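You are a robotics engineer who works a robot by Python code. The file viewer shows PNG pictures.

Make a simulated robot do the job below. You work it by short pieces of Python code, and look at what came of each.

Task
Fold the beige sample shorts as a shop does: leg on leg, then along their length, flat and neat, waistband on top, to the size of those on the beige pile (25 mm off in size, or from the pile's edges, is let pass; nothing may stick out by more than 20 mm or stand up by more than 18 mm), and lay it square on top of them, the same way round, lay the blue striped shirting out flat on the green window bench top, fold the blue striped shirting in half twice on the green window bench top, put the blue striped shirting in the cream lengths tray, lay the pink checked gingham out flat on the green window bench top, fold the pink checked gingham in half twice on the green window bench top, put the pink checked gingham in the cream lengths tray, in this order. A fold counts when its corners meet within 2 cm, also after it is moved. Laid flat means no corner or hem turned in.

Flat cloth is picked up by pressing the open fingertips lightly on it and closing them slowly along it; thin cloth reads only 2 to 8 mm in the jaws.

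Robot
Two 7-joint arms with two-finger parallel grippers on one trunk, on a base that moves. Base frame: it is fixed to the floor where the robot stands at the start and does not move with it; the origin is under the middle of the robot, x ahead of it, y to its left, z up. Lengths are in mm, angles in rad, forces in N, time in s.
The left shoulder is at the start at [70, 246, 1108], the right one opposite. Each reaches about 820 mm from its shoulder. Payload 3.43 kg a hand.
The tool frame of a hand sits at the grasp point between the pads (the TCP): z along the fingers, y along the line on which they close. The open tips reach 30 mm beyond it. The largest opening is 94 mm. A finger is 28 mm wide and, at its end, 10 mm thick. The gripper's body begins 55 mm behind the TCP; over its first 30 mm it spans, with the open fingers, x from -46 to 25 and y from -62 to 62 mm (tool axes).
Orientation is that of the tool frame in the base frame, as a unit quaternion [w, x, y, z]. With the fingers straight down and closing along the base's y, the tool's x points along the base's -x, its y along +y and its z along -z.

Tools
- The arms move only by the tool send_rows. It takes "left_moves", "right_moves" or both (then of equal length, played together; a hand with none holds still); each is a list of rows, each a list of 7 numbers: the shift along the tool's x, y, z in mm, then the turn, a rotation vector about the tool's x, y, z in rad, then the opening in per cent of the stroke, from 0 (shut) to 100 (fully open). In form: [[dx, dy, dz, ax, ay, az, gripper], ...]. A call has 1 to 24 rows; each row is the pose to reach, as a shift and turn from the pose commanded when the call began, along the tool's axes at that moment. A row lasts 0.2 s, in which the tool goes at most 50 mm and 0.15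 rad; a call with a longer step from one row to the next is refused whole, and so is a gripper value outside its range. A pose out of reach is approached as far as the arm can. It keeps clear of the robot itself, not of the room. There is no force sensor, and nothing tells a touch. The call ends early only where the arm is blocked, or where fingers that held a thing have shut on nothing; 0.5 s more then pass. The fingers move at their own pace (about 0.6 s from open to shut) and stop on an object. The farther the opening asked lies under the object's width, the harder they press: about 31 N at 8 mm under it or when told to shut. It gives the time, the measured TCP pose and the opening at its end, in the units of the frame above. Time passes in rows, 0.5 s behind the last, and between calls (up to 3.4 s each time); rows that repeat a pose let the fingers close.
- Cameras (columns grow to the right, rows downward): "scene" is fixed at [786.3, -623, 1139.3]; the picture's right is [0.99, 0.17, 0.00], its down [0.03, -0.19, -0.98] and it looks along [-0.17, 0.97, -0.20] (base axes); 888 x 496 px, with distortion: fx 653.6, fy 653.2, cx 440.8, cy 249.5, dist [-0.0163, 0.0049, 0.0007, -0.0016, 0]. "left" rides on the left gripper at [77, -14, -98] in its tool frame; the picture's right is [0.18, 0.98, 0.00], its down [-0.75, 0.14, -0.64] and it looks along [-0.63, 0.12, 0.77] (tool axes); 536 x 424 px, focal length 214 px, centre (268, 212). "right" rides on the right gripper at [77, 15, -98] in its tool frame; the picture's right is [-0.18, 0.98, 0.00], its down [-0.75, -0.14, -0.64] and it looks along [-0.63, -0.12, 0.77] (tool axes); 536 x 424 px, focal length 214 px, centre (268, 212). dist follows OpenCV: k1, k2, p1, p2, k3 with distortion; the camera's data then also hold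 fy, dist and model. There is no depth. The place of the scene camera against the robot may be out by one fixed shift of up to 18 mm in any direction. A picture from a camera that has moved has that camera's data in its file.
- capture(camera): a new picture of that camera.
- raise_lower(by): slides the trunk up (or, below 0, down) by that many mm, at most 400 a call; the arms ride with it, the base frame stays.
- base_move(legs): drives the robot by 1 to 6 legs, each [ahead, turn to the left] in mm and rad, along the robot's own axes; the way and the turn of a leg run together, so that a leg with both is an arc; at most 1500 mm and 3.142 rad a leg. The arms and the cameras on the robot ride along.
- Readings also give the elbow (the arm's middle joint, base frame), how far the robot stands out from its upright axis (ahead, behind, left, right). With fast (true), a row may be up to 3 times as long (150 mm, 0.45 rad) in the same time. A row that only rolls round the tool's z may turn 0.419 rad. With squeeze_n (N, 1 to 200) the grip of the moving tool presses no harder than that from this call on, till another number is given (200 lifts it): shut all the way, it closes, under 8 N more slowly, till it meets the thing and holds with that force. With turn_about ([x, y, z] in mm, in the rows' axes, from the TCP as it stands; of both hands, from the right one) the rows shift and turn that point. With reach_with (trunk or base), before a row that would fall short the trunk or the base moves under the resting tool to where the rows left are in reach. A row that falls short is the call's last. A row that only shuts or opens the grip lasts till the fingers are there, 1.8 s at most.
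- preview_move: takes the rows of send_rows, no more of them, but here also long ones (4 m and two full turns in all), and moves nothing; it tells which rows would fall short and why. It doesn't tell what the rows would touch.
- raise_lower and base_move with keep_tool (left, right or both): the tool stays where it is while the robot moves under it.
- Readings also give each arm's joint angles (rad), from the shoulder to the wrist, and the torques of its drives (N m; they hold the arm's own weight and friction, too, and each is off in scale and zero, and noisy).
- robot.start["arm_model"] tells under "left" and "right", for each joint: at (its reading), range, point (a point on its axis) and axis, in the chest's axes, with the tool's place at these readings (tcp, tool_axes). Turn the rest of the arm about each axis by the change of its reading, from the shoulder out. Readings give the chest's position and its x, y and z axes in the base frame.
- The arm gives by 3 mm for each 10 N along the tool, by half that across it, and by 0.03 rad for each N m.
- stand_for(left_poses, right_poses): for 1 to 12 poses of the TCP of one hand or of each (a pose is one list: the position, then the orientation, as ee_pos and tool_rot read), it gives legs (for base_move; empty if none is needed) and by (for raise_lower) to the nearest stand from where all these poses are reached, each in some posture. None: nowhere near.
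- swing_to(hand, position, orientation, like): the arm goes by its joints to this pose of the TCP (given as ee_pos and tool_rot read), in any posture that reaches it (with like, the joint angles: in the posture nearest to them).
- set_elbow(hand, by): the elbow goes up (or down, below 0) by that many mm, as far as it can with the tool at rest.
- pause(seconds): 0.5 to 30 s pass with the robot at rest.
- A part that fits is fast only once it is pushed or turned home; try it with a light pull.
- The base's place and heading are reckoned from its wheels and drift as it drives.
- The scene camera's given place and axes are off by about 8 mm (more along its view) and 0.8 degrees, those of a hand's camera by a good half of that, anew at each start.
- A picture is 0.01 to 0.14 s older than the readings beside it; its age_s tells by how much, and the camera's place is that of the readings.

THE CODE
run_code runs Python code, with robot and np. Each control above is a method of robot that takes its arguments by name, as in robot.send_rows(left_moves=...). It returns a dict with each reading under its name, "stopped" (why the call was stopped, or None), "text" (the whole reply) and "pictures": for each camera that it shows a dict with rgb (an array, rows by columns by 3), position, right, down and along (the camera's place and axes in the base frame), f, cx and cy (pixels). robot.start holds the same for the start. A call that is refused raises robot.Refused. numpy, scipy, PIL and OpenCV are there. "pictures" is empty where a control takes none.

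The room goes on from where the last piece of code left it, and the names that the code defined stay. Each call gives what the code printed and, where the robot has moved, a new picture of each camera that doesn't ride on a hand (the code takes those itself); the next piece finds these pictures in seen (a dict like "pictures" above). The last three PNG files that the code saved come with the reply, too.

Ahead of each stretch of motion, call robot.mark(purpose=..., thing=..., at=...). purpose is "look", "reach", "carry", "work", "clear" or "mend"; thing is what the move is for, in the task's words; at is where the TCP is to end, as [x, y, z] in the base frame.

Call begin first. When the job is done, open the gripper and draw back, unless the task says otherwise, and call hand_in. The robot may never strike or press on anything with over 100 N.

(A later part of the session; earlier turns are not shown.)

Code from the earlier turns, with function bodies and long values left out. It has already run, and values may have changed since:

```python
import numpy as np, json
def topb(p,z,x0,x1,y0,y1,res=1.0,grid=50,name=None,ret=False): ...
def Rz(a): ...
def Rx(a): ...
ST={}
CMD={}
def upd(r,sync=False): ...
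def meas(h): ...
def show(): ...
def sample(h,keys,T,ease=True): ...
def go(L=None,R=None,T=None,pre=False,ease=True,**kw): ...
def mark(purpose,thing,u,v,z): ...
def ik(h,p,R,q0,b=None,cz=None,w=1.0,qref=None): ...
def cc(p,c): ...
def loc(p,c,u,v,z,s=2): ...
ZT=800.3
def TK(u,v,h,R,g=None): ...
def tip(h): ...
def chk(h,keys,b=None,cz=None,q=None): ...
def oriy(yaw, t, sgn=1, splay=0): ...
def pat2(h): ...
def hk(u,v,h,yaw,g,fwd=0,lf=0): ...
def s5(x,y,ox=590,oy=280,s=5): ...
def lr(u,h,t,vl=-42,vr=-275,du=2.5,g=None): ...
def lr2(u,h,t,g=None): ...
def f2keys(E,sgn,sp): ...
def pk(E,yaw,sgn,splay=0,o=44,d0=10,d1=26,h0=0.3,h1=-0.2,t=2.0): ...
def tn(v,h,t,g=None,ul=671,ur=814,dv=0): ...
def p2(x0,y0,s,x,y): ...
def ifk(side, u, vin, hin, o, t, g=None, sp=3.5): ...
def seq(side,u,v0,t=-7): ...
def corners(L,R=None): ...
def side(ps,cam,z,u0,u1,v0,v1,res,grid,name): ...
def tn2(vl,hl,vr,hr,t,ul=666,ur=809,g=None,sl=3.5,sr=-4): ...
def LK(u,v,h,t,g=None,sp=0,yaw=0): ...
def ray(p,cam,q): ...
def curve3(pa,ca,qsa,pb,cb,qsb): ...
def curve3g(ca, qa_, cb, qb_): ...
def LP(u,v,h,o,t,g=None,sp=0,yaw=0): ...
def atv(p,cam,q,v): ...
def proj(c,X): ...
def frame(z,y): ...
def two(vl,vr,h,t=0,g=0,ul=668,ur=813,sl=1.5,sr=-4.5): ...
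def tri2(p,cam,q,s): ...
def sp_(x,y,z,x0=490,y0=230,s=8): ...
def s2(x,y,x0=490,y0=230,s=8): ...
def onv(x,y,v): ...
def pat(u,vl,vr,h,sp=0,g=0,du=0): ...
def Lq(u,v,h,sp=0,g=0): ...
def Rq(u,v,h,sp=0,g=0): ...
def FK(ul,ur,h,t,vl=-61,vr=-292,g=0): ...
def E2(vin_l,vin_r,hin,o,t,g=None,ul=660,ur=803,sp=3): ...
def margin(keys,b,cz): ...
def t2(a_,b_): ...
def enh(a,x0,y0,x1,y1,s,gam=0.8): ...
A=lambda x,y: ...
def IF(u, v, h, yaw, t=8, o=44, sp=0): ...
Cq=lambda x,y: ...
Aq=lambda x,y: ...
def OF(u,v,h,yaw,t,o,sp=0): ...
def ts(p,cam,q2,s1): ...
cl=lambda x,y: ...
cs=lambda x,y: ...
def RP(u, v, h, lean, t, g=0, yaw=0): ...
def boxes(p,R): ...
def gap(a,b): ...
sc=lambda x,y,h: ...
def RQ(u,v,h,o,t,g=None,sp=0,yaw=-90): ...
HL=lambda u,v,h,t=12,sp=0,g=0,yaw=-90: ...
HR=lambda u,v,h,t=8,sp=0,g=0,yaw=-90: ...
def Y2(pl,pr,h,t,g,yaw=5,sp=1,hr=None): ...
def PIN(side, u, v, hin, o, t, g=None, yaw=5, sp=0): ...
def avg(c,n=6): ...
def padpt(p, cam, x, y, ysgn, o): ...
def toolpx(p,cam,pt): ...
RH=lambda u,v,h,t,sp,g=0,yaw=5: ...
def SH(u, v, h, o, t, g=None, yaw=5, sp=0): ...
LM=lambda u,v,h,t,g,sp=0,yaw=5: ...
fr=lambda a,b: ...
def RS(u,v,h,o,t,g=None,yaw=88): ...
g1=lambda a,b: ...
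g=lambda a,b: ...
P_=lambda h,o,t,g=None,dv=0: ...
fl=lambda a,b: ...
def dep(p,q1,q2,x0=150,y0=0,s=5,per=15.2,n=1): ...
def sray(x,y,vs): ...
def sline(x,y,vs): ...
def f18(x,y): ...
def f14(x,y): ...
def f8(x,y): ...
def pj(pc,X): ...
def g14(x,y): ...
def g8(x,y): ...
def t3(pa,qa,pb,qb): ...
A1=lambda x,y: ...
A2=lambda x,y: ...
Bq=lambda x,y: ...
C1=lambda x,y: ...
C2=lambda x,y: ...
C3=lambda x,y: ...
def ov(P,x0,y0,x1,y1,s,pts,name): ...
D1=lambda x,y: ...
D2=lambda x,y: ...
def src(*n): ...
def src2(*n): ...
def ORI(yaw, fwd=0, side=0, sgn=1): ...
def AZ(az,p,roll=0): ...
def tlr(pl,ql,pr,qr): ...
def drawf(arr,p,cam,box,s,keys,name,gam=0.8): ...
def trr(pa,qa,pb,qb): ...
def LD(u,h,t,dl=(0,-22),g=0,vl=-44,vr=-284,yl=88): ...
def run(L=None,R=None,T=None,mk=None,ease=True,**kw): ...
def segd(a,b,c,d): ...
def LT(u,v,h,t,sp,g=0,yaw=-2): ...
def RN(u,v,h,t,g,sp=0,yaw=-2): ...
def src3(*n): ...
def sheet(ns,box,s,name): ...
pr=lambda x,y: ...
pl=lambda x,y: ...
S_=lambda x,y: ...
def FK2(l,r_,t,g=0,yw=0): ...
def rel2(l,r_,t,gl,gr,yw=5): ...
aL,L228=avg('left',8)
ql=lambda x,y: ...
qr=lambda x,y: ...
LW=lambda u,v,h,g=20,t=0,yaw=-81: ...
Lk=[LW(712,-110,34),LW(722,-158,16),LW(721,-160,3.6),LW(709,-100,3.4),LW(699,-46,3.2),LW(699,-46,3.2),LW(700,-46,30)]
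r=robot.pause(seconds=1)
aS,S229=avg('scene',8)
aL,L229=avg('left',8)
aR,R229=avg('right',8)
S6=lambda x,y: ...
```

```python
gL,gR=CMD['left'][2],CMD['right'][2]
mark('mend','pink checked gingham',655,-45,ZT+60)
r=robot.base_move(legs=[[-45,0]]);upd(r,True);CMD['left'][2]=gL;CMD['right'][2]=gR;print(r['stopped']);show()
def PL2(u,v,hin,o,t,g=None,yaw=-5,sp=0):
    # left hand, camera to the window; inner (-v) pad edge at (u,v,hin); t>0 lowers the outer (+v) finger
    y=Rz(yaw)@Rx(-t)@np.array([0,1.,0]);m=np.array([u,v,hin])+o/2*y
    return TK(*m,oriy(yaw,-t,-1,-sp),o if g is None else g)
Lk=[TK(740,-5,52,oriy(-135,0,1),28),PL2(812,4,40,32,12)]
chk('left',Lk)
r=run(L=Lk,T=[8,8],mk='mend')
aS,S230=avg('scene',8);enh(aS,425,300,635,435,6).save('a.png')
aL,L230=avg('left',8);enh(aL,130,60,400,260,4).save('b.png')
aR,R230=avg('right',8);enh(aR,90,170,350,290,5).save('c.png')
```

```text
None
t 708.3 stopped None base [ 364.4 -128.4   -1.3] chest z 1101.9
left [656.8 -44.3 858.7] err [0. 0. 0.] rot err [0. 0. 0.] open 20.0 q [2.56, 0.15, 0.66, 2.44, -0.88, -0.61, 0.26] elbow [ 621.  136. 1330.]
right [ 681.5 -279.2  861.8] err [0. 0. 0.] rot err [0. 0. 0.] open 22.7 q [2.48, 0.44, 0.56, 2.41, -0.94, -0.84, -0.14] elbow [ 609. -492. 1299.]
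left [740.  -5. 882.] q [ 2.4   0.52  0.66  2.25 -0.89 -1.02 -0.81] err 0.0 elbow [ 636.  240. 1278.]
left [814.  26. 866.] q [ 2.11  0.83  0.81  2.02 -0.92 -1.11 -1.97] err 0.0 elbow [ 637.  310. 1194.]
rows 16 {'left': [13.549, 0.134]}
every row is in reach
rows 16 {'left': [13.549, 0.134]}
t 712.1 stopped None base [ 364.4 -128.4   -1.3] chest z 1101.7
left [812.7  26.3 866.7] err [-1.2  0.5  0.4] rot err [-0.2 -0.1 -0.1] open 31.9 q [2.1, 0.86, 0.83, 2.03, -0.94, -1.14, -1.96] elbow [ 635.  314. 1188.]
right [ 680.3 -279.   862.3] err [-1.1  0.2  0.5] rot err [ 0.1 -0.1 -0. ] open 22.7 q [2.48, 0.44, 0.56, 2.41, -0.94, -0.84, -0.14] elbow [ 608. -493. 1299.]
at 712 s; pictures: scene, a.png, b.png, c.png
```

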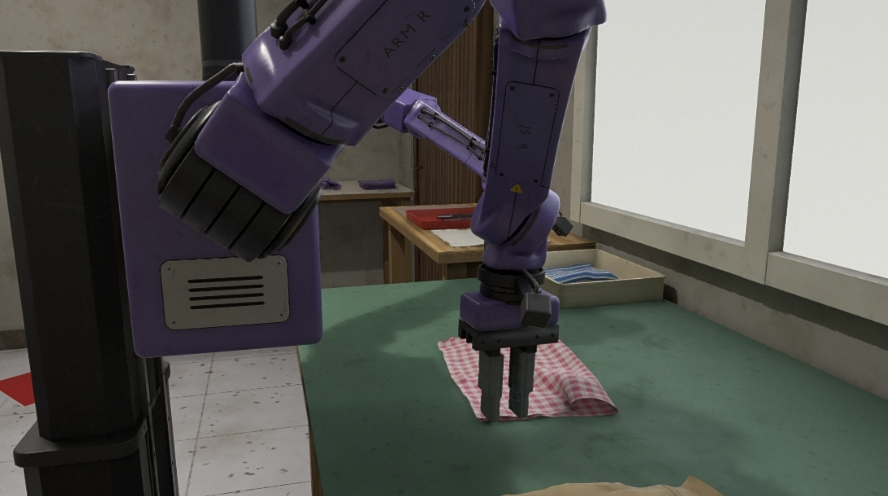

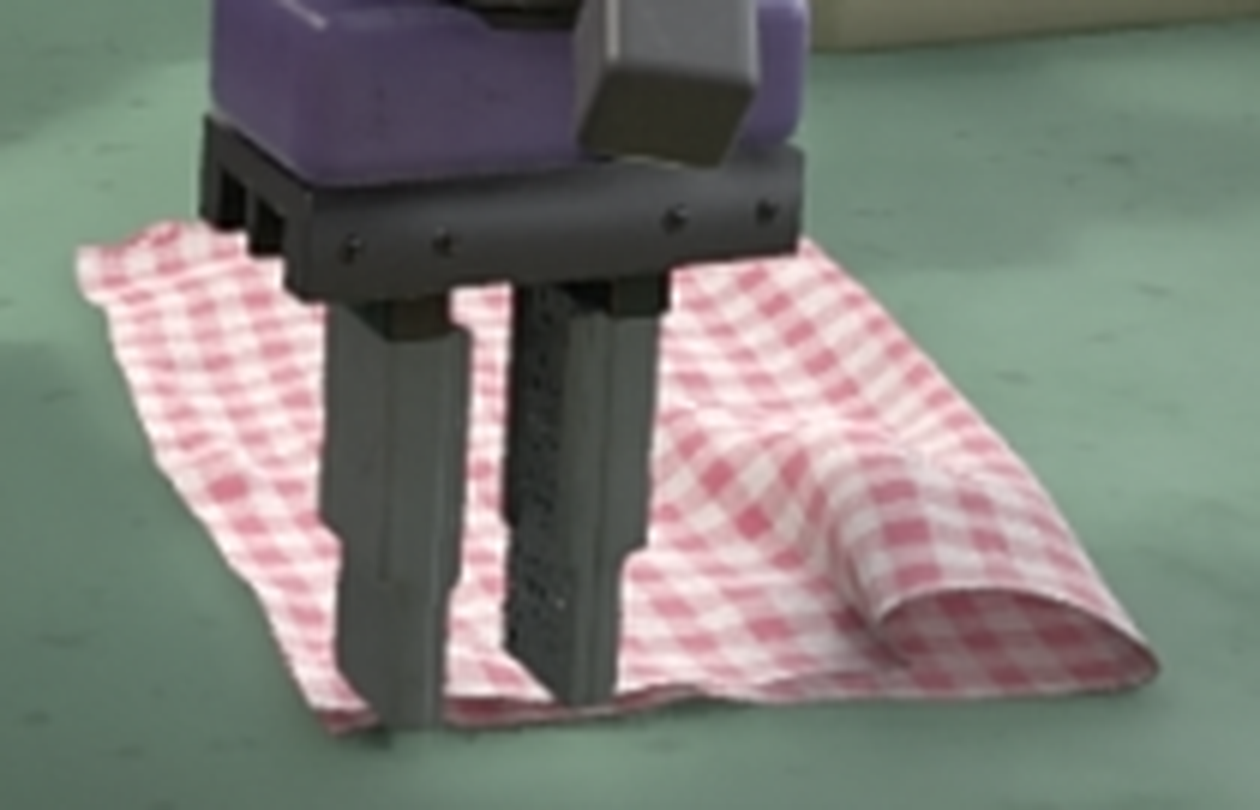

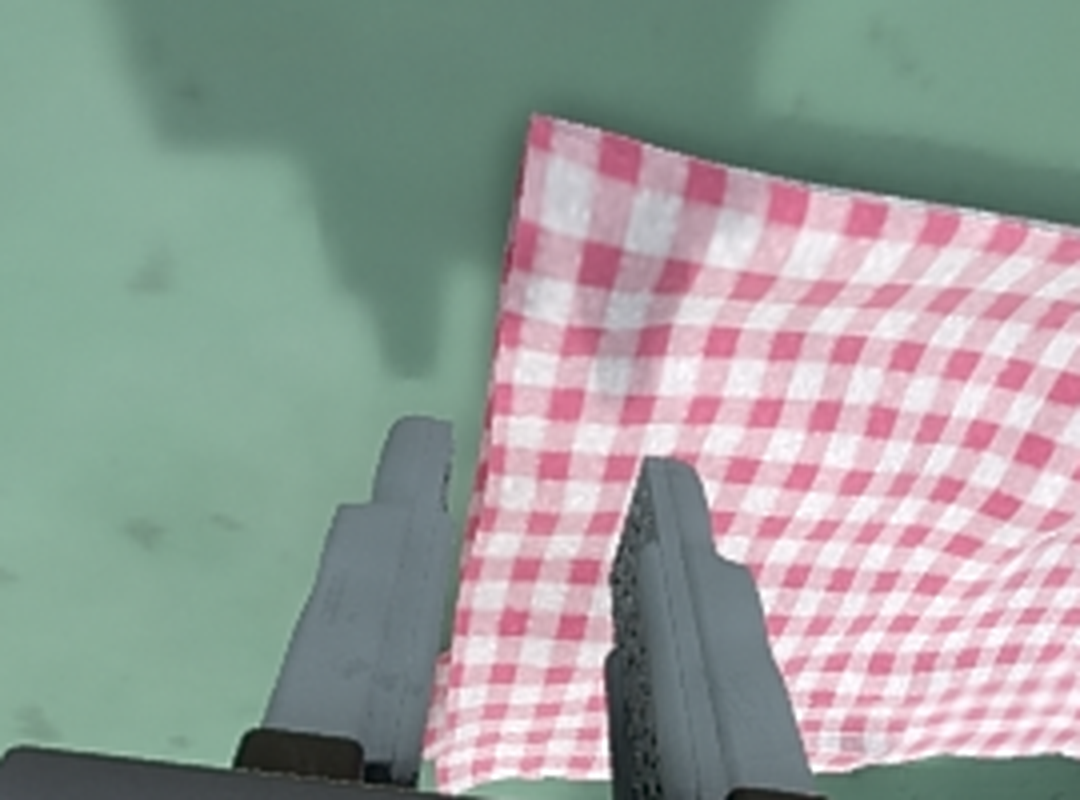

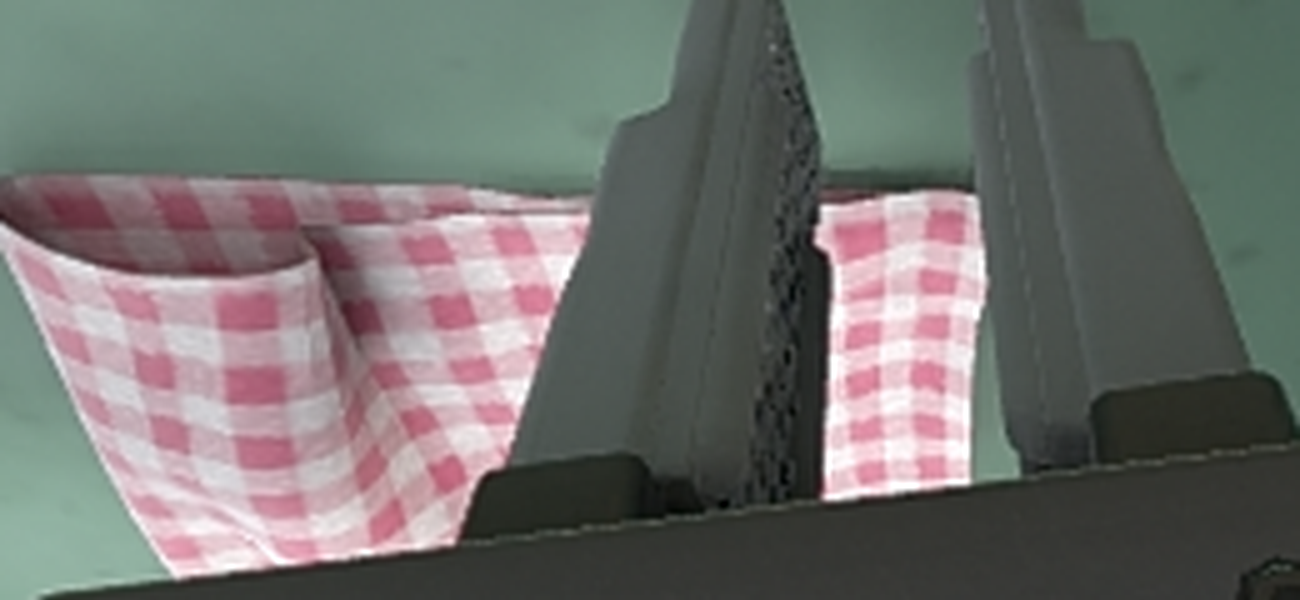

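```python
enh(L229['rgb'].astype(float),340,65,500,175,8).save('a.png')
enh(aL,230,80,290,260,7,1.0).save('b.png')
enh(L228['rgb'].astype(float),300,140,455,185,9,1.0).save('c.png')
```

```text
at 712 s; pictures: a.png, b.png, c.png
```

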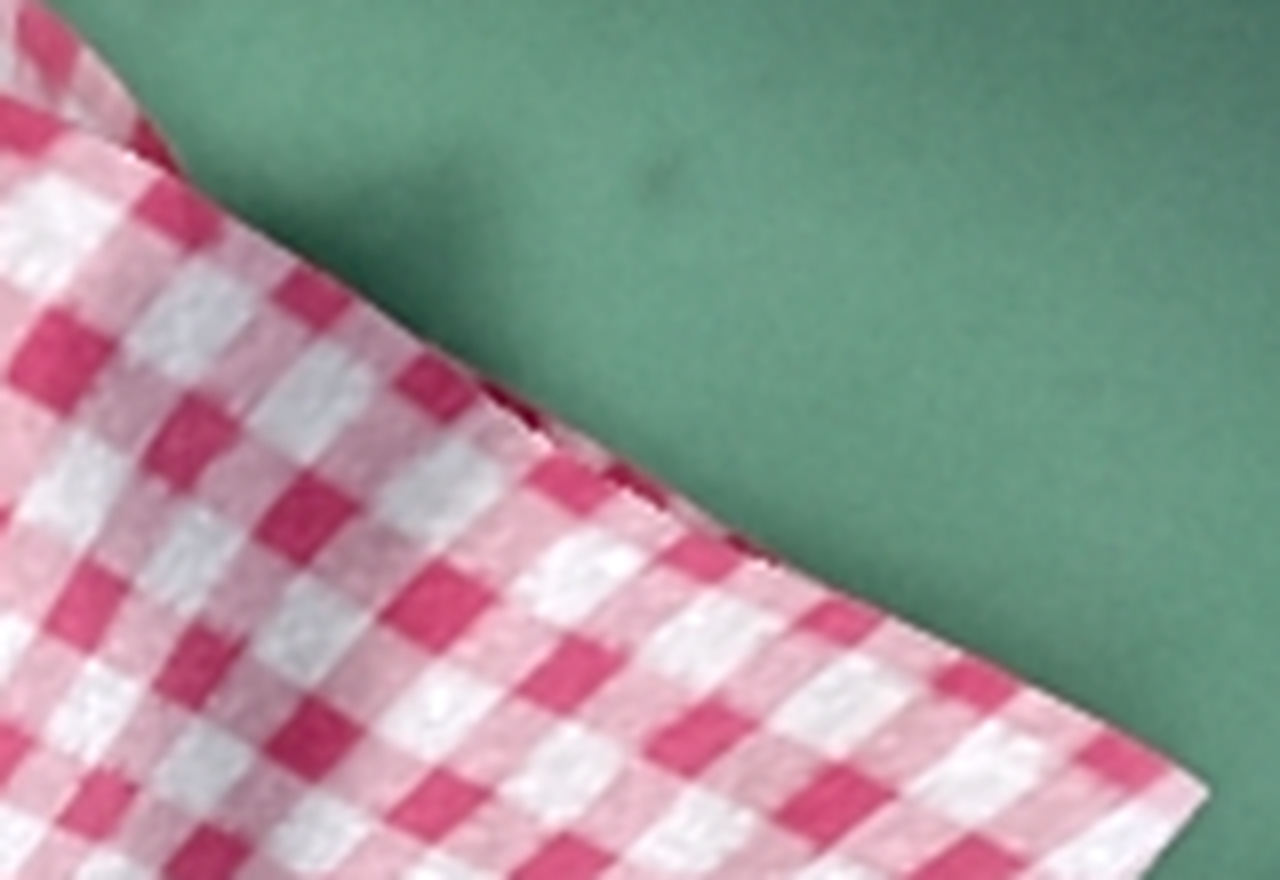

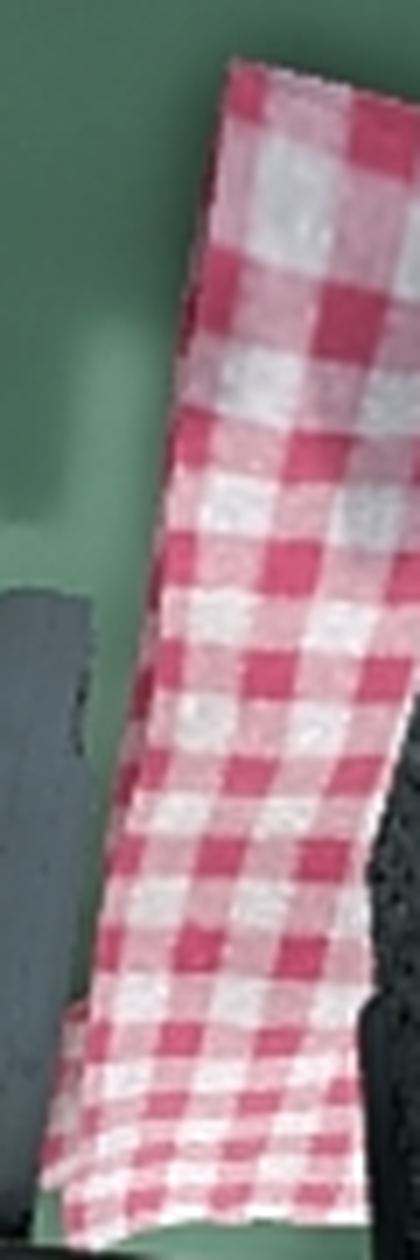

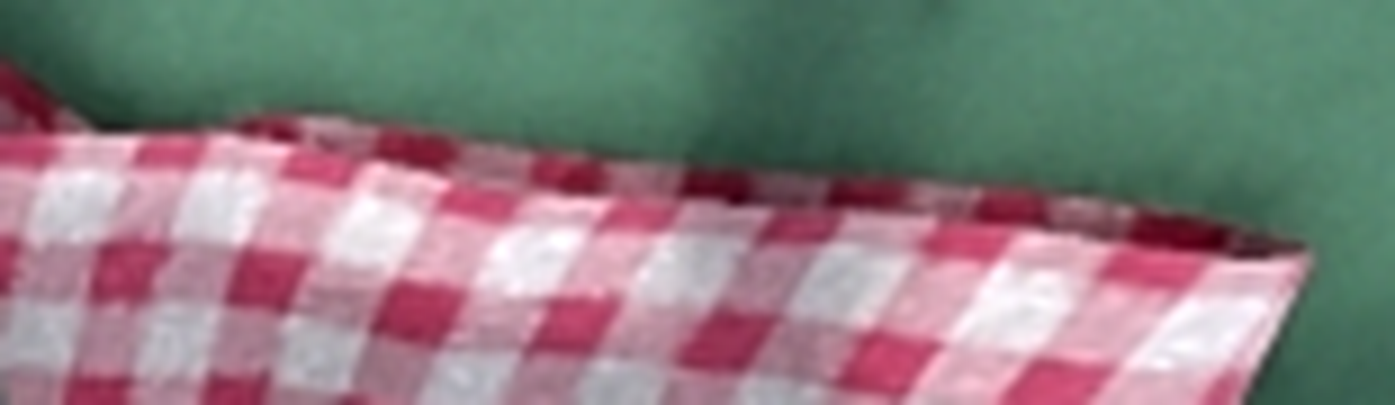

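```python
A=[(178,210),(313,298),(435,385),(572,482),(700,558),(835,620),(975,682),(1120,758)]
B=[(107,945),(123,855),(150,772),(167,670),(180,560),(193,437),(218,288)]
B=[(97,1040)]+B
for i,(a,b) in enumerate(zip(A,B)): print(i+4,t3(L229,p2(340,65,8,*a),L230,p2(230,80,7,*b)))
print('apex',t3(L229,p2(340,65,8,1210,792),L230,p2(230,80,7,240,120)))
A2=[(60,360),(190,440),(305,517),(437,605),(570,672),(700,738),(833,805),(968,870)]
B2=[(182,1040),(198,950),(222,857),(250,775),(273,675),(293,567),(320,457),(352,320)]
for i,(a,b) in enumerate(zip(A2,B2)): print('row2',i+4,t3(L229,p2(340,65,8,*a),L230,p2(230,80,7,*b)))
```

```text
4 (array([740. ,  28.2,   7.8]), [0.1, 0.1])
5 (array([755.9,  26.5,   4.5]), [0.3, 0.3])
6 (array([770.8,  24.4,   3. ]), [0.4, 0.4])
7 (array([786.3,  21.9,   5.3]), [0.2, 0.2])
8 (array([801.8,  20.6,   5.6]), [0.3, 0.3])
9 (array([817.1,  20.2,   6.6]), [0.1, 0.1])
10 (array([832.7,  20.1,   8.3]), [0.0, 0.0])
11 (array([849.3,  19.3,  11. ]), [0.1, 0.1])
apex (array([864. ,  18.6,   8.5]), [0.9, 0.9])
row2 4 (array([737.8,  15.4,   7.1]), [0.1, 0.1])
row2 5 (array([753.3,  13.3,   4.1]), [0.0, 0.0])
row2 6 (array([768.5,  10.7,   1.6]), [0.1, 0.1])
row2 7 (array([784. ,   8.5,   3.7]), [0.1, 0.1])
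row2 8 (array([799.8,   7.3,   4.4]), [0.3, 0.3])
row2 9 (array([815.6,   6.6,   5.6]), [0.2, 0.2])
row2 10 (array([830.6,   5.9,   8.6]), [0.2, 0.2])
row2 11 (array([846.5,   5.3,  11. ]), [0.4, 0.4])
at 712 s; pictures: none, as the robot has not moved
```

```python
Lk=[LT(815,6,26,0,8,10,-5),LT(816,-2,14,0,14,0,-5),LT(816,-2,14,0,14,0,-5)]
RC=lambda u,v,h,t=0,g=0,yaw=-94,sp=0:TK(u,v,h,oriy(yaw,t,-1,-sp),g)
Rk=[RC(690,-140,48,0,10,-90),RC(708,20,42),RC(710,49,27)]
T=[5,5,2]
SL=sample('left',Lk,T);SR=sample('right',Rk,T);print([gap(a,b) for a,b in zip(SL,SR)])
ql_,_,el=ik('left',*Lk[-1][:2],ST['left_joint angles']);qr_,_,er=ik('right',*Rk[-1][:2],ST['right_joint angles'])
wl=Lk[-1][0]-190*Lk[-1][1][:,2];wr=Rk[-1][0]-190*Rk[-1][1][:,2];print(el.round(),wl.round(),er.round(),wr.round(),segd(el,wl,er,wr),segd(el,wl,wr,Rk[-1][0]))
r=go(L=Lk,R=Rk,T=T,pre=True)
```

```text
[201, 171, 140, 106, 76, 54, 40, 25, 25, 25, 24, 23]
[ 693.  230. 1189.] [ 869.   -7. 1028.] [ 676. -252. 1192.] [ 710.   49. 1047.] 106.93045255935534 106.93045255935534
rows 12 {'left': [5.438, 0.06], 'right': [36.252, 0.022]}
every row is in reach
at 712 s; pictures: scene
```

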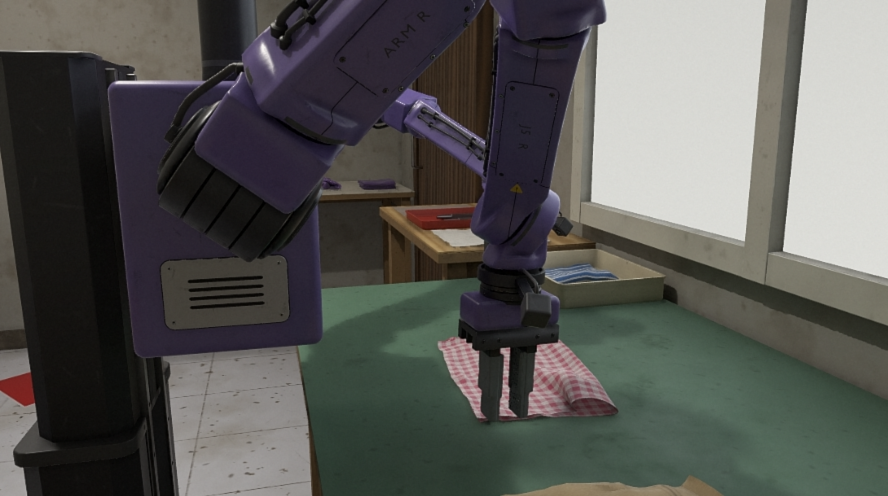

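```python
Lk=[LT(815,6,26,0,8,10,-5),LT(818,-2,14,0,15,0,-5),LT(818,-2,14,0,15,0,-5)]
Rk=[RC(700,-140,48,4,10,-90),RC(714,20,42,13),RC(716,49,27,15)]
SL=sample('left',Lk,T);SR=sample('right',Rk,T);print([gap(a,b) for a,b in zip(SL,SR)])
def armgap(kl,kr):
    _,e1,el=ik('left',*kl[:2],ST['left_joint angles']);_,e2,er=ik('right',*kr[:2],ST['right_joint angles'])
    wl=kl[0]-190*kl[1][:,2];wr=kr[0]-190*kr[1][:,2]
    return round(min(segd(el,wl,er,wr),segd(el,wl,wr,kr[0]),segd(er,wr,wl,kl[0]))),round(e1),round(e2)
print([armgap(a,b) for a,b in zip(Lk,Rk)])
if min(armgap(a,b)[0] for a,b in zip(Lk,Rk))>135:
    r=run(L=Lk,R=Rk,T=T,mk='mend')
    aS,S231=avg('scene',4);enh(aS,425,310,535,380,10).save('a.png')
    aR,R231=avg('right',6);enh(aR,170,20,380,220,5).save('c.png')
```

```text
[201, 170, 139, 105, 74, 54, 44, 38, 43, 46, 47, 46]
[(214, 0, 0), (155, 0, 0), (153, 0, 0)]
rows 12 {'left': [5.423, 0.059], 'right': [36.188, 0.038]}
every row is in reach
rows 12 {'left': [5.423, 0.059], 'right': [36.188, 0.038]}
t 716.3 stopped None base [ 364.4 -128.4   -1.3] chest z 1102.2
left [824.9  -2.4 844.3] err [-0.9  0.2  1. ] rot err [-0.  -0.1 -0. ] open 0.0 q [1.99, 0.49, 0.84, 1.71, -0.6, -1.42, -1.91] elbow [ 695.  226. 1191.]
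right [707.2  50.1 856.8] err [-1.1  0.6  0.5] rot err [ 0.1 -0.2 -0.1] open 0.0 q [1.49, -0.27, 1.45, 1.53, -1.3, -1.88, 0.91] elbow [ 701. -278. 1076.]
at 716 s; pictures: scene, a.png, c.png
```

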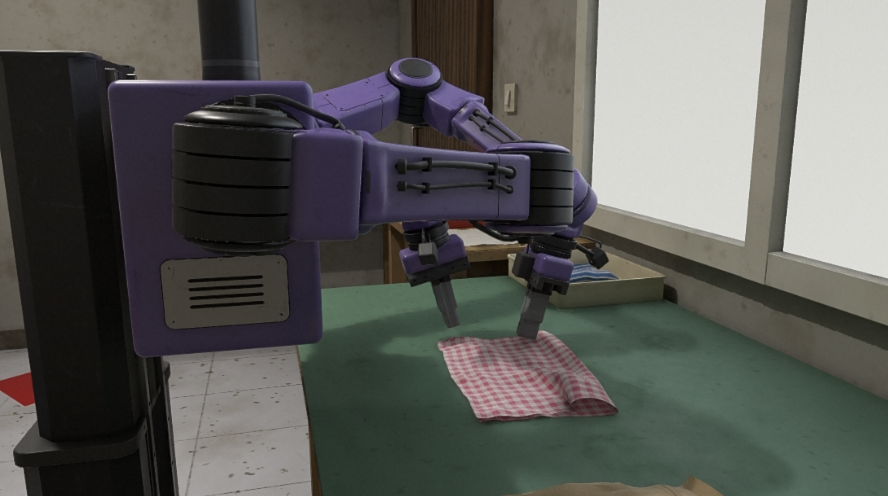

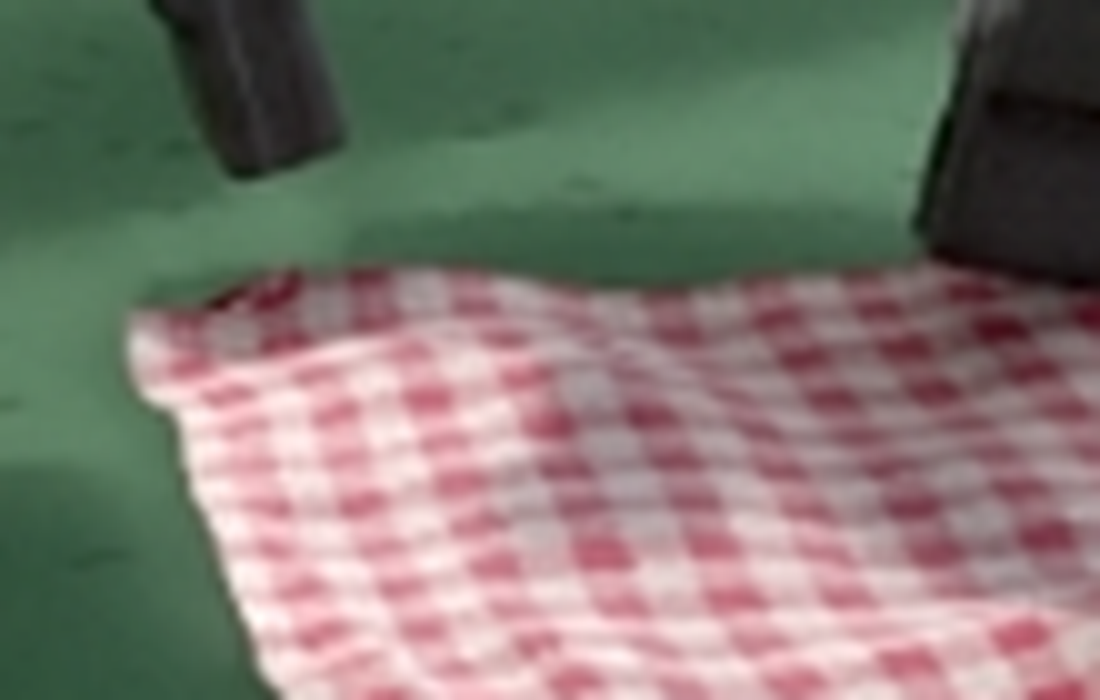

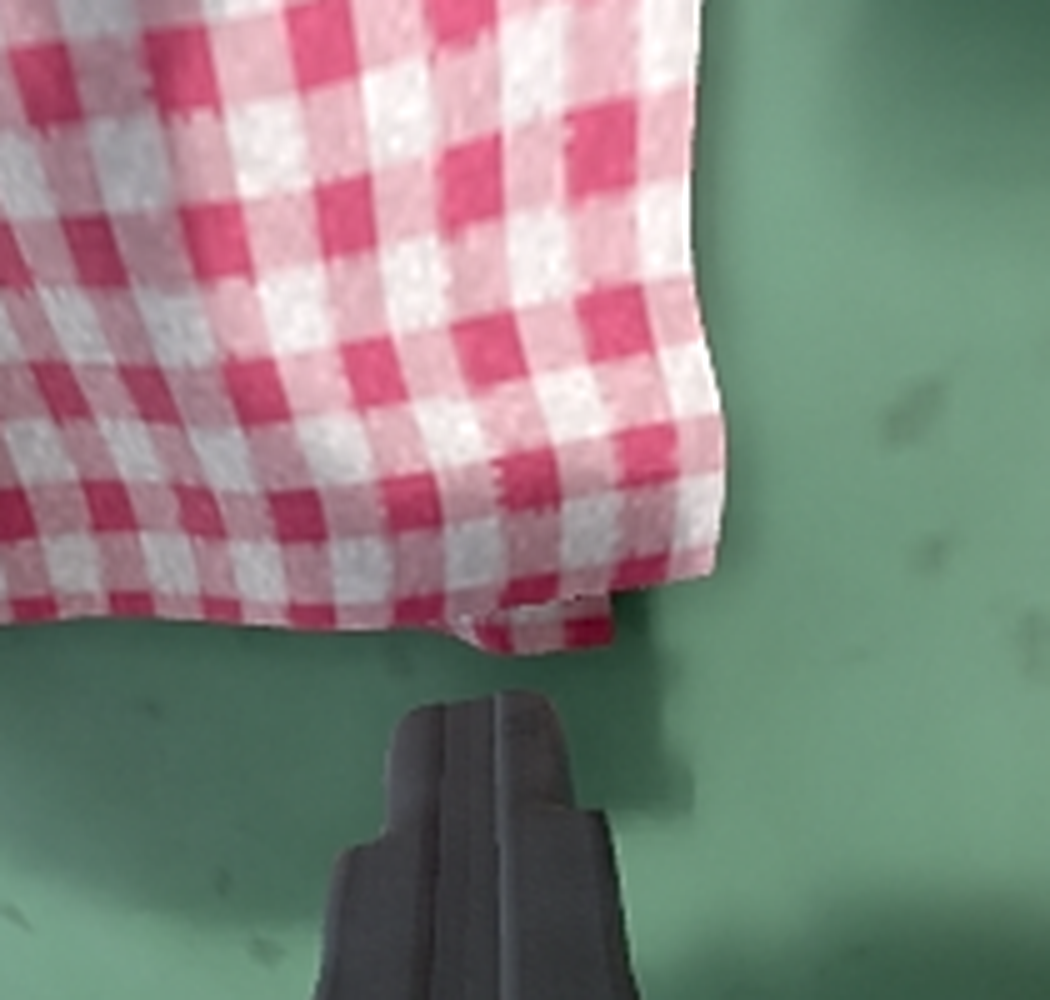

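```python
qr=lambda x,y:p2(170,20,5,x,y);ql=lambda x,y:p2(260,30,9,x,y)
for nm,a,b in[('NL',(490,106),(613,643)),('FL',(230,180),(713,573)),('top1',(355,218),(640,587)),('top2',(552,335),(528,604)),('top3',(750,438),(418,624)),('bot2',(678,272),(492,651))]:
    print(nm,tlr(L229,ql(*a),R231,qr(*b)))
print(tip('right'),tip('left'))
P,R_=meas('right');print('finger edge',(P+R_@np.array([14,0,30])-[0,0,ZT]).round(1))
```

```text
NL (array([700.2,  39.6,  11.3]), [0.3, 0.3])
FL (array([686.5,  31.2,  14.9]), [0.2, 0.2])
top1 (array([694.7,  31.9,  14.2]), [0.6, 0.6])
top2 (array([708. ,  30.8,  17. ]), [0.3, 0.3])
top3 (array([721.6,  30.4,  19.5]), [0.2, 0.2])
bot2 (array([713.9,  36.2,  16.9]), [0.5, 0.5])
[715.   49.6  27.5] [817.2  -1.8  15. ]
finger edge [714.   35.6  27.5]
at 716 s; pictures: none, as the robot has not moved
```

```python
pinL=LT(818,-2,4.2,0,15,0,-5)
Lk=[pinL]*5
Rk=[RC(715,47.3,14,15),RC(714.5,47.3,3.2,15),RC(714.5,47.3,2.6,15),RC(698,48.8,2.6,15),RC(698,48.8,2.6,15)]
r=run(L=Lk,R=Rk,T=[2,2,1,6,2],mk='mend',ease=False)
aS,S232=avg('scene',4);enh(aS,425,310,535,380,10).save('a.png')
aR,R232=avg('right',6);enh(aR,170,60,380,240,5).save('c.png')
```

```text
rows 13 {'left': [4.9, 0.0], 'right': [6.574, 0.0]}
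every row is in reach
rows 13 {'left': [4.9, 0.0], 'right': [6.574, 0.0]}
t 719.0 stopped None base [ 364.4 -128.4   -1.3] chest z 1101.5
left [824.9  -2.4 834.7] err [-0.9  0.2  1.2] rot err [-0.  -0.1 -0. ] open 0.0 q [1.96, 0.5, 0.85, 1.7, -0.63, -1.42, -1.9] elbow [ 697.  227. 1183.]
right [689.3  49.5 832.6] err [-0.9  0.2  0.7] rot err [ 0.1 -0.2 -0.1] open 0.0 q [1.45, -0.29, 1.4, 1.56, -1.35, -1.84, 0.94] elbow [ 698. -275. 1065.]
at 719 s; pictures: scene, a.png, c.png
```

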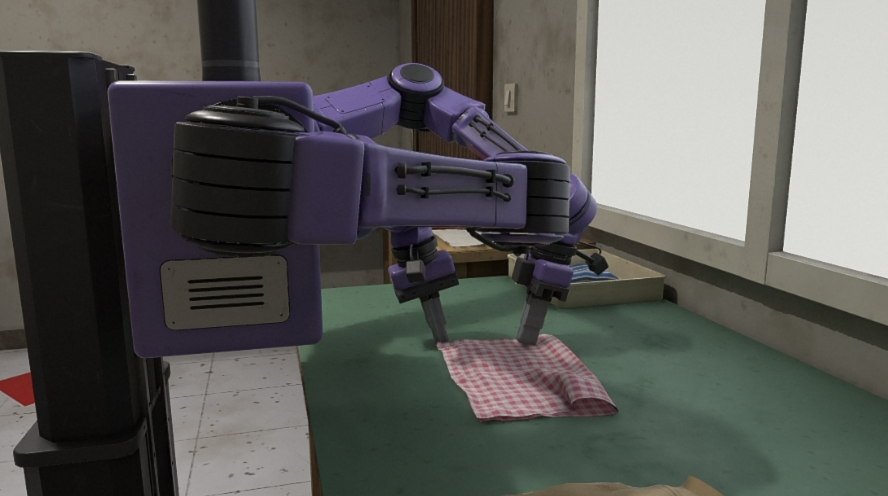

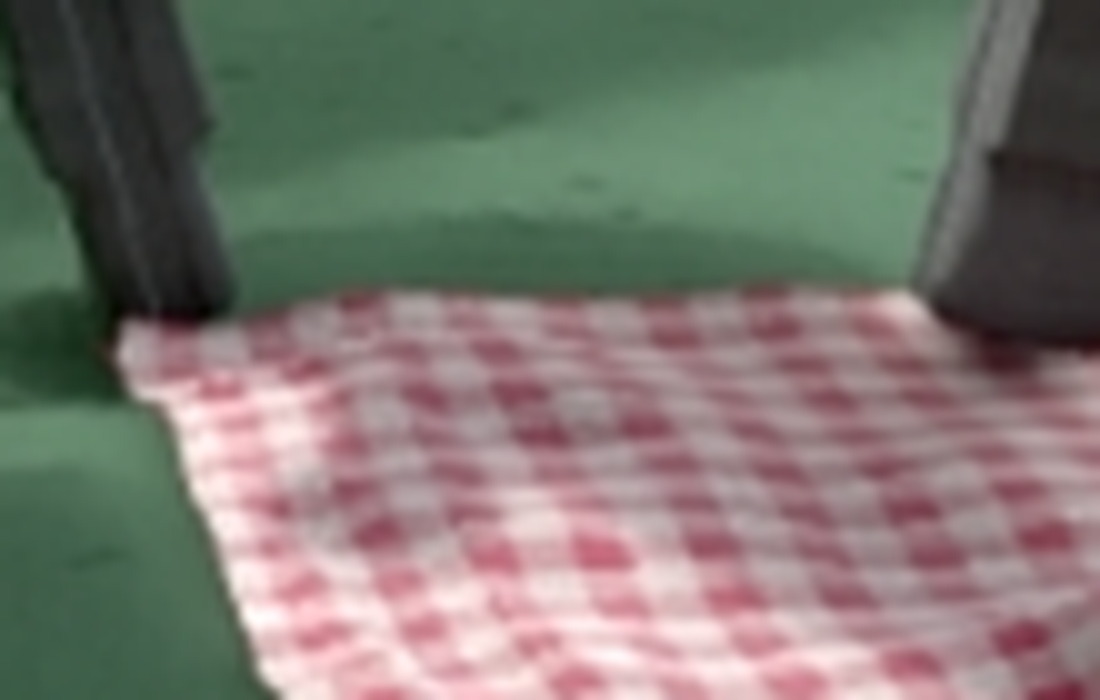

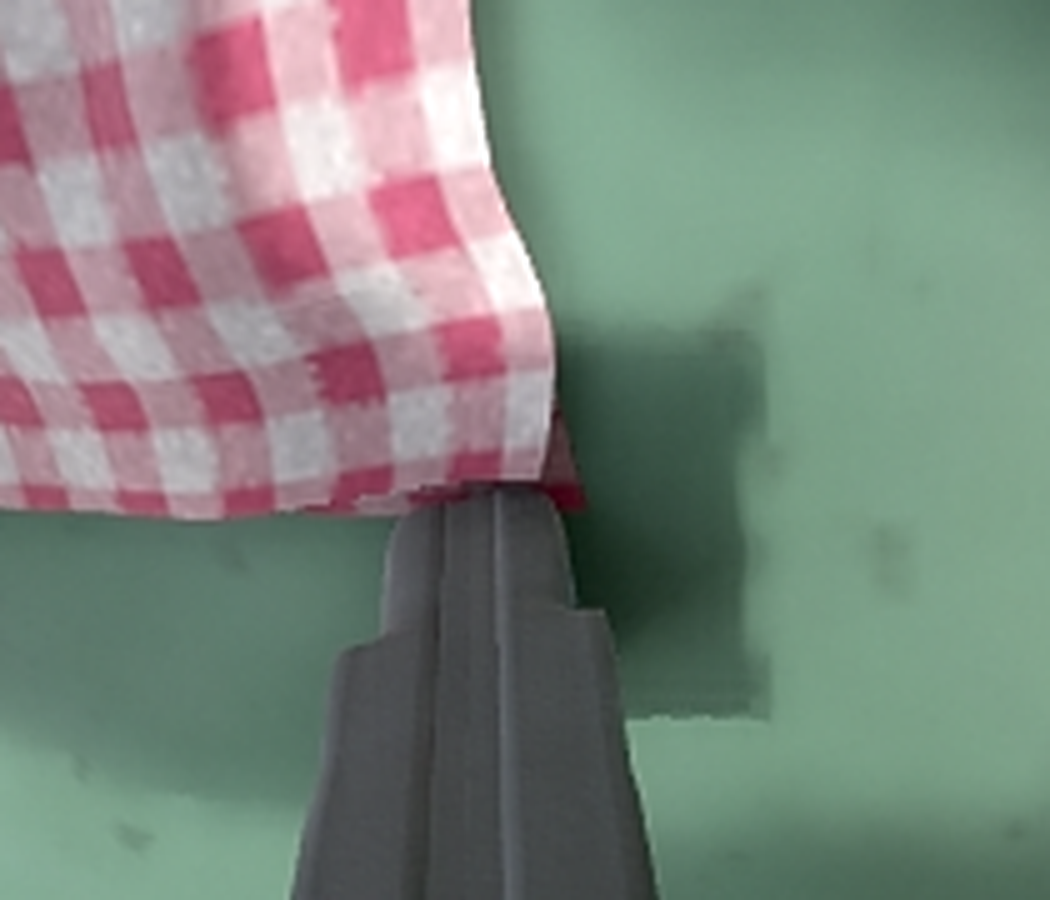

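```python
r=robot.pause(seconds=2);upd(r)
Lk=[pinL,LT(818,-2,16,0,14,0,-5),LT(815,-30,36,0,12,0,-5)]
Rk=[RC(698,51,9,15),RC(697,52,26,14),RC(696,40,42,12)]
r=run(L=Lk,R=Rk,T=[2,2,2],mk='clear')
r=robot.pause(seconds=1);upd(r)
aS,S233=avg('scene',4);enh(aS,425,310,535,380,10).save('a.png')
aR,R233=avg('right',6);enh(aR,170,60,380,240,5).save('c.png')
aL,L233=avg('left',6);enh(aL,100,60,420,280,4).save('b.png')
```

```text
rows 6 {'left': [18.046, 0.019], 'right': [10.848, 0.019]}
every row is in reach
rows 6 {'left': [18.046, 0.019], 'right': [10.848, 0.019]}
t 722.8 stopped None base [ 364.4 -128.4   -1.3] chest z 1101.7
left [819.6 -30.6 866.1] err [-1.6 -0.   0.5] rot err [ 0.  -0.1 -0.1] open 0.0 q [2.03, 0.46, 0.88, 1.75, -0.62, -1.4, -1.83] elbow [ 695.  216. 1204.]
right [688.2  41.1 871.9] err [-1.5  0.7  0.3] rot err [ 0.2 -0.  -0. ] open 0.0 q [1.52, -0.24, 1.48, 1.61, -1.22, -1.9, 0.94] elbow [ 704. -287. 1085.]
at 724 s; pictures: scene, a.png, c.png, b.png
```

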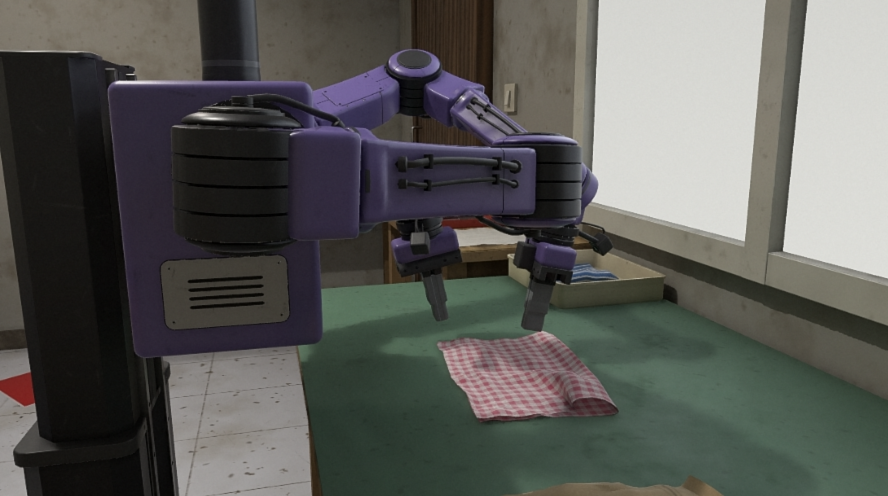

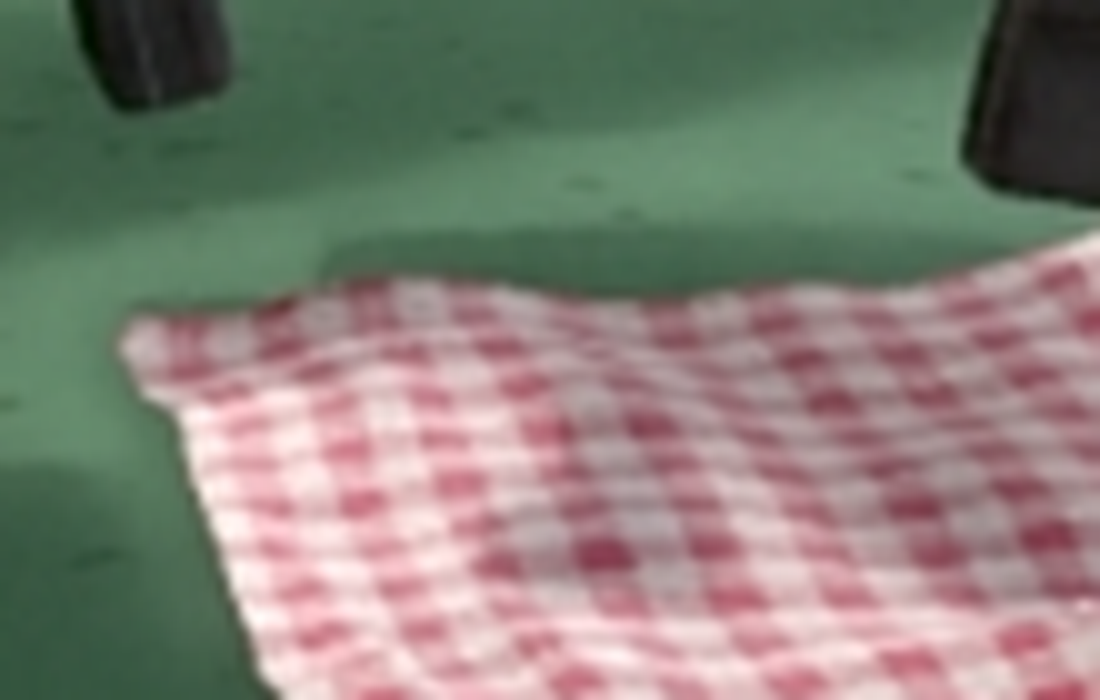

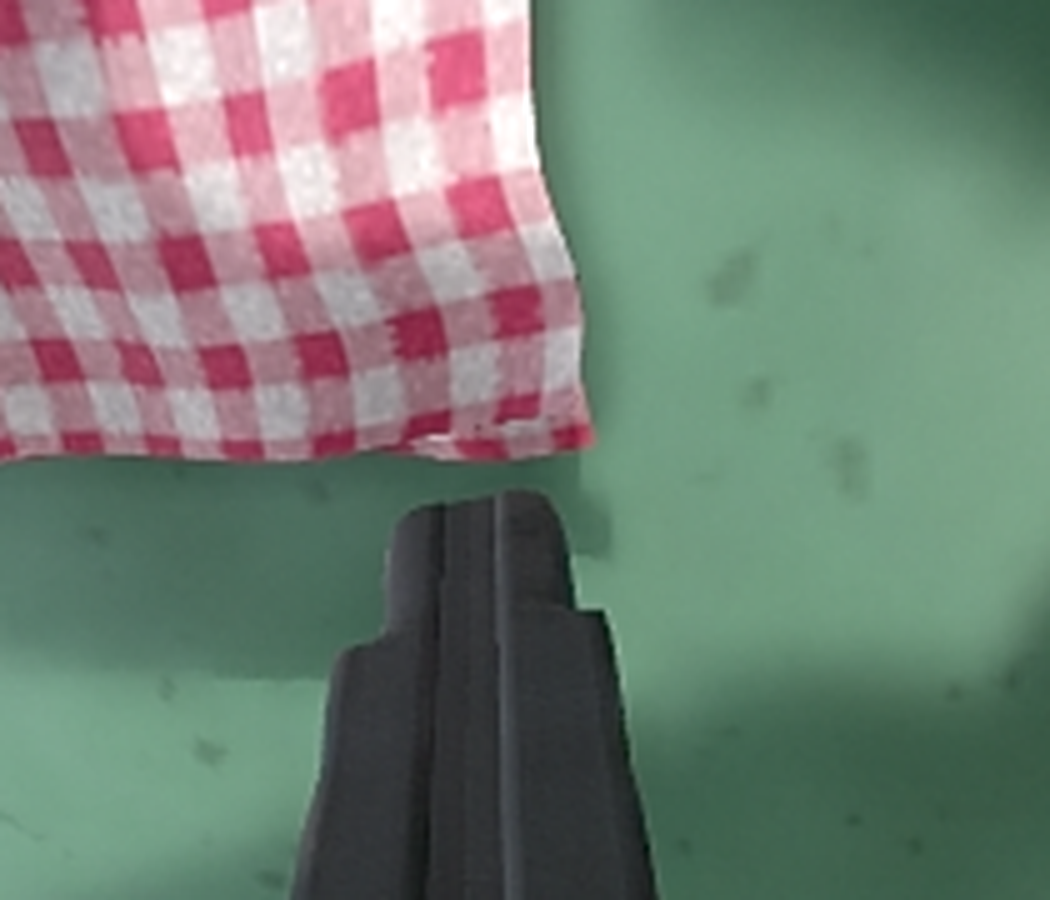

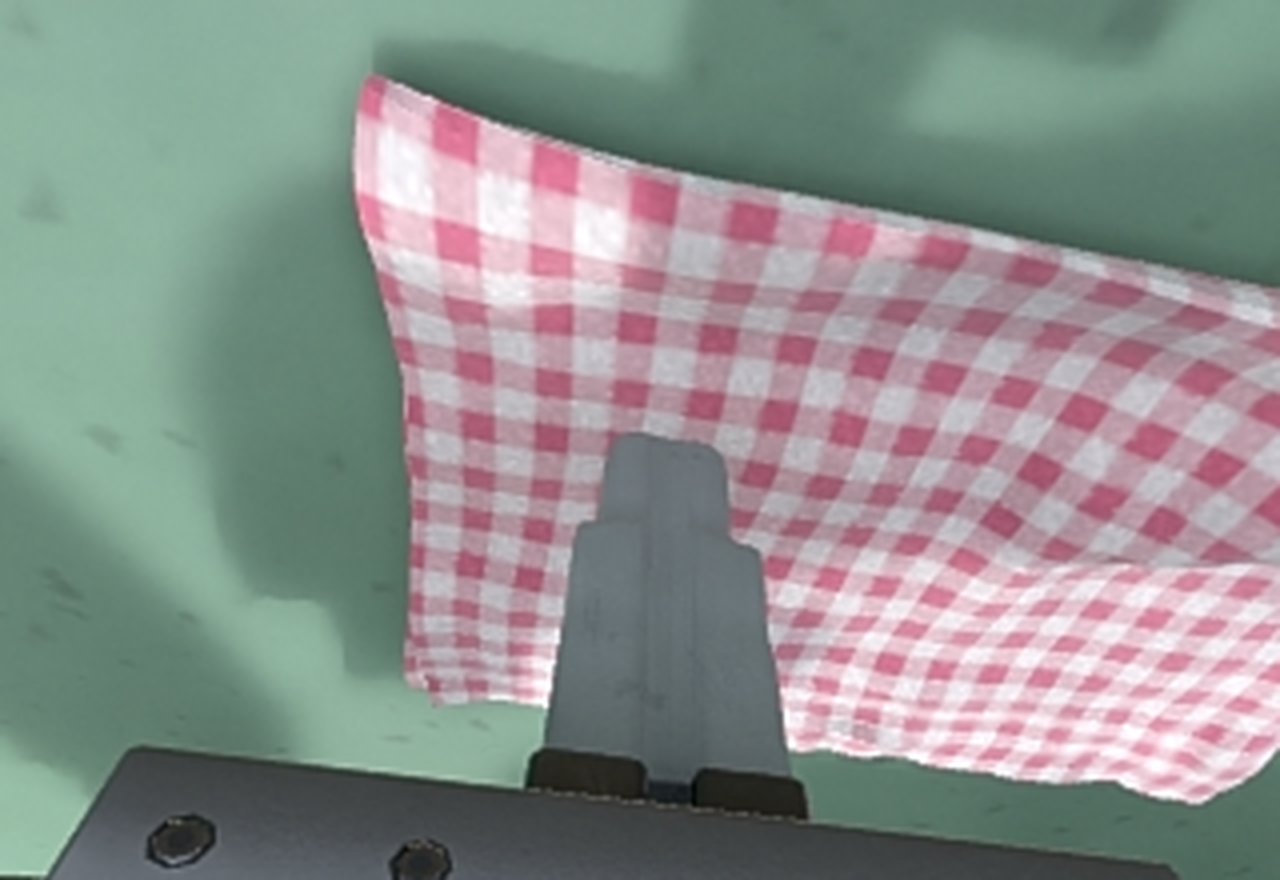

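```python
def LI(u,v,hedge,sp,g=50,yaw=-7): return LT(u,v,hedge+14*np.sin(np.radians(abs(sp))),0,sp,g,yaw)
Lk=[LT(800,-110,52,0,12,30,-6),LI(760,-198,34,13),LI(757,-200,14,13)]
Rk=[TK(685,-95,50,ORI(40,9,0),0),RN(686,-210,32,0,0,9,-7),RN(686,-214,12,0,0,9,-7)]
T=[7,7,2]
SL=sample('left',Lk,T);SR=sample('right',Rk,T);print([gap(a,b) for a,b in zip(SL,SR)],[armgap(a,b) for a,b in zip(Lk,Rk)])
print(Rk[-1][1][:,2],Lk[-1][1][:,2])
r=go(L=Lk,R=Rk,T=T,pre=True)
```

```text
[54, 54, 50, 44, 42, 41, 40, 42, 39, 32, 25, 22, 17, 14, 12, 11] [(171, 0, 0), (151, 0, 0), (150, 0, 0)]
[ 0.15526843 -0.01906457 -0.98768834] [-0.2232743   0.02741464 -0.97437006]
rows 16 {'left': [17.689, 0.005], 'right': [22.042, 0.155]}
every row is in reach
at 724 s; pictures: scene
```

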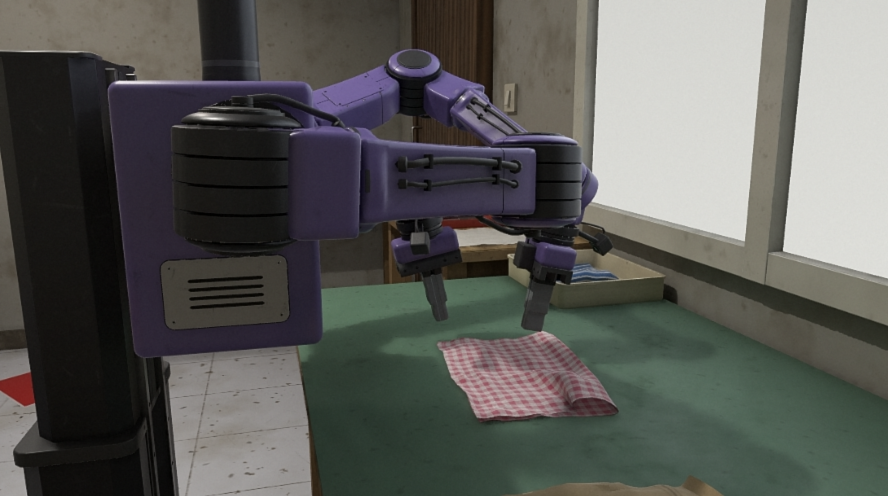

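```python
Lk=[LT(800,-110,52,0,13,30,-6),LI(763,-198,32,16),LI(759,-200,13,16)]
Rk=[TK(686,-95,50,ORI(40,11,0),0),RN(690,-210,32,0,0,13,-7),RN(691,-215,14,0,0,13,-7)]
T=[8,8,2]
SL=sample('left',Lk,T);SR=sample('right',Rk,T);G_=[gap(a,b) for a,b in zip(SL,SR)];print(G_)
if min(G_)>=15:
    r=run(L=Lk,R=Rk,T=T,mk='mend')
    aS,S234=avg('scene',4);enh(aS,455,340,645,440,6).save('a.png')
    aR,R234=avg('right',4);enh(aR,170,60,380,260,4).save('c.png')
    aL,L234=avg('left',4);enh(aL,130,20,400,260,4).save('b.png')
```

```text
[54, 55, 53, 48, 45, 45, 44, 44, 46, 47, 42, 38, 34, 31, 27, 24, 21, 18]
rows 18 {'left': [15.036, 0.009], 'right': [19.293, 0.136]}
every row is in reach
rows 18 {'left': [15.036, 0.009], 'right': [19.293, 0.136]}
t 728.0 stopped None base [ 364.4 -128.4   -1.3] chest z 1101.5
left [ 765.6 -201.3  846.6] err [-1.6 -0.3  0.6] rot err [-0.1 -0.   0.1] open 50.0 q [1.91, -0.03, 1.0, 1.49, -0.46, -1.39, -1.67] elbow [ 719.   75. 1181.]
right [ 682.7 -214.2  844.1] err [-1.6  0.   0.6] rot err [-0.1  0.2  0.1] open 0.0 q [1.7, 0.62, 1.2, 2.41, -1.44, -1.65, 2.44] elbow [ 676. -529. 1124.]
at 728 s; pictures: scene, a.png, c.png, b.png
```

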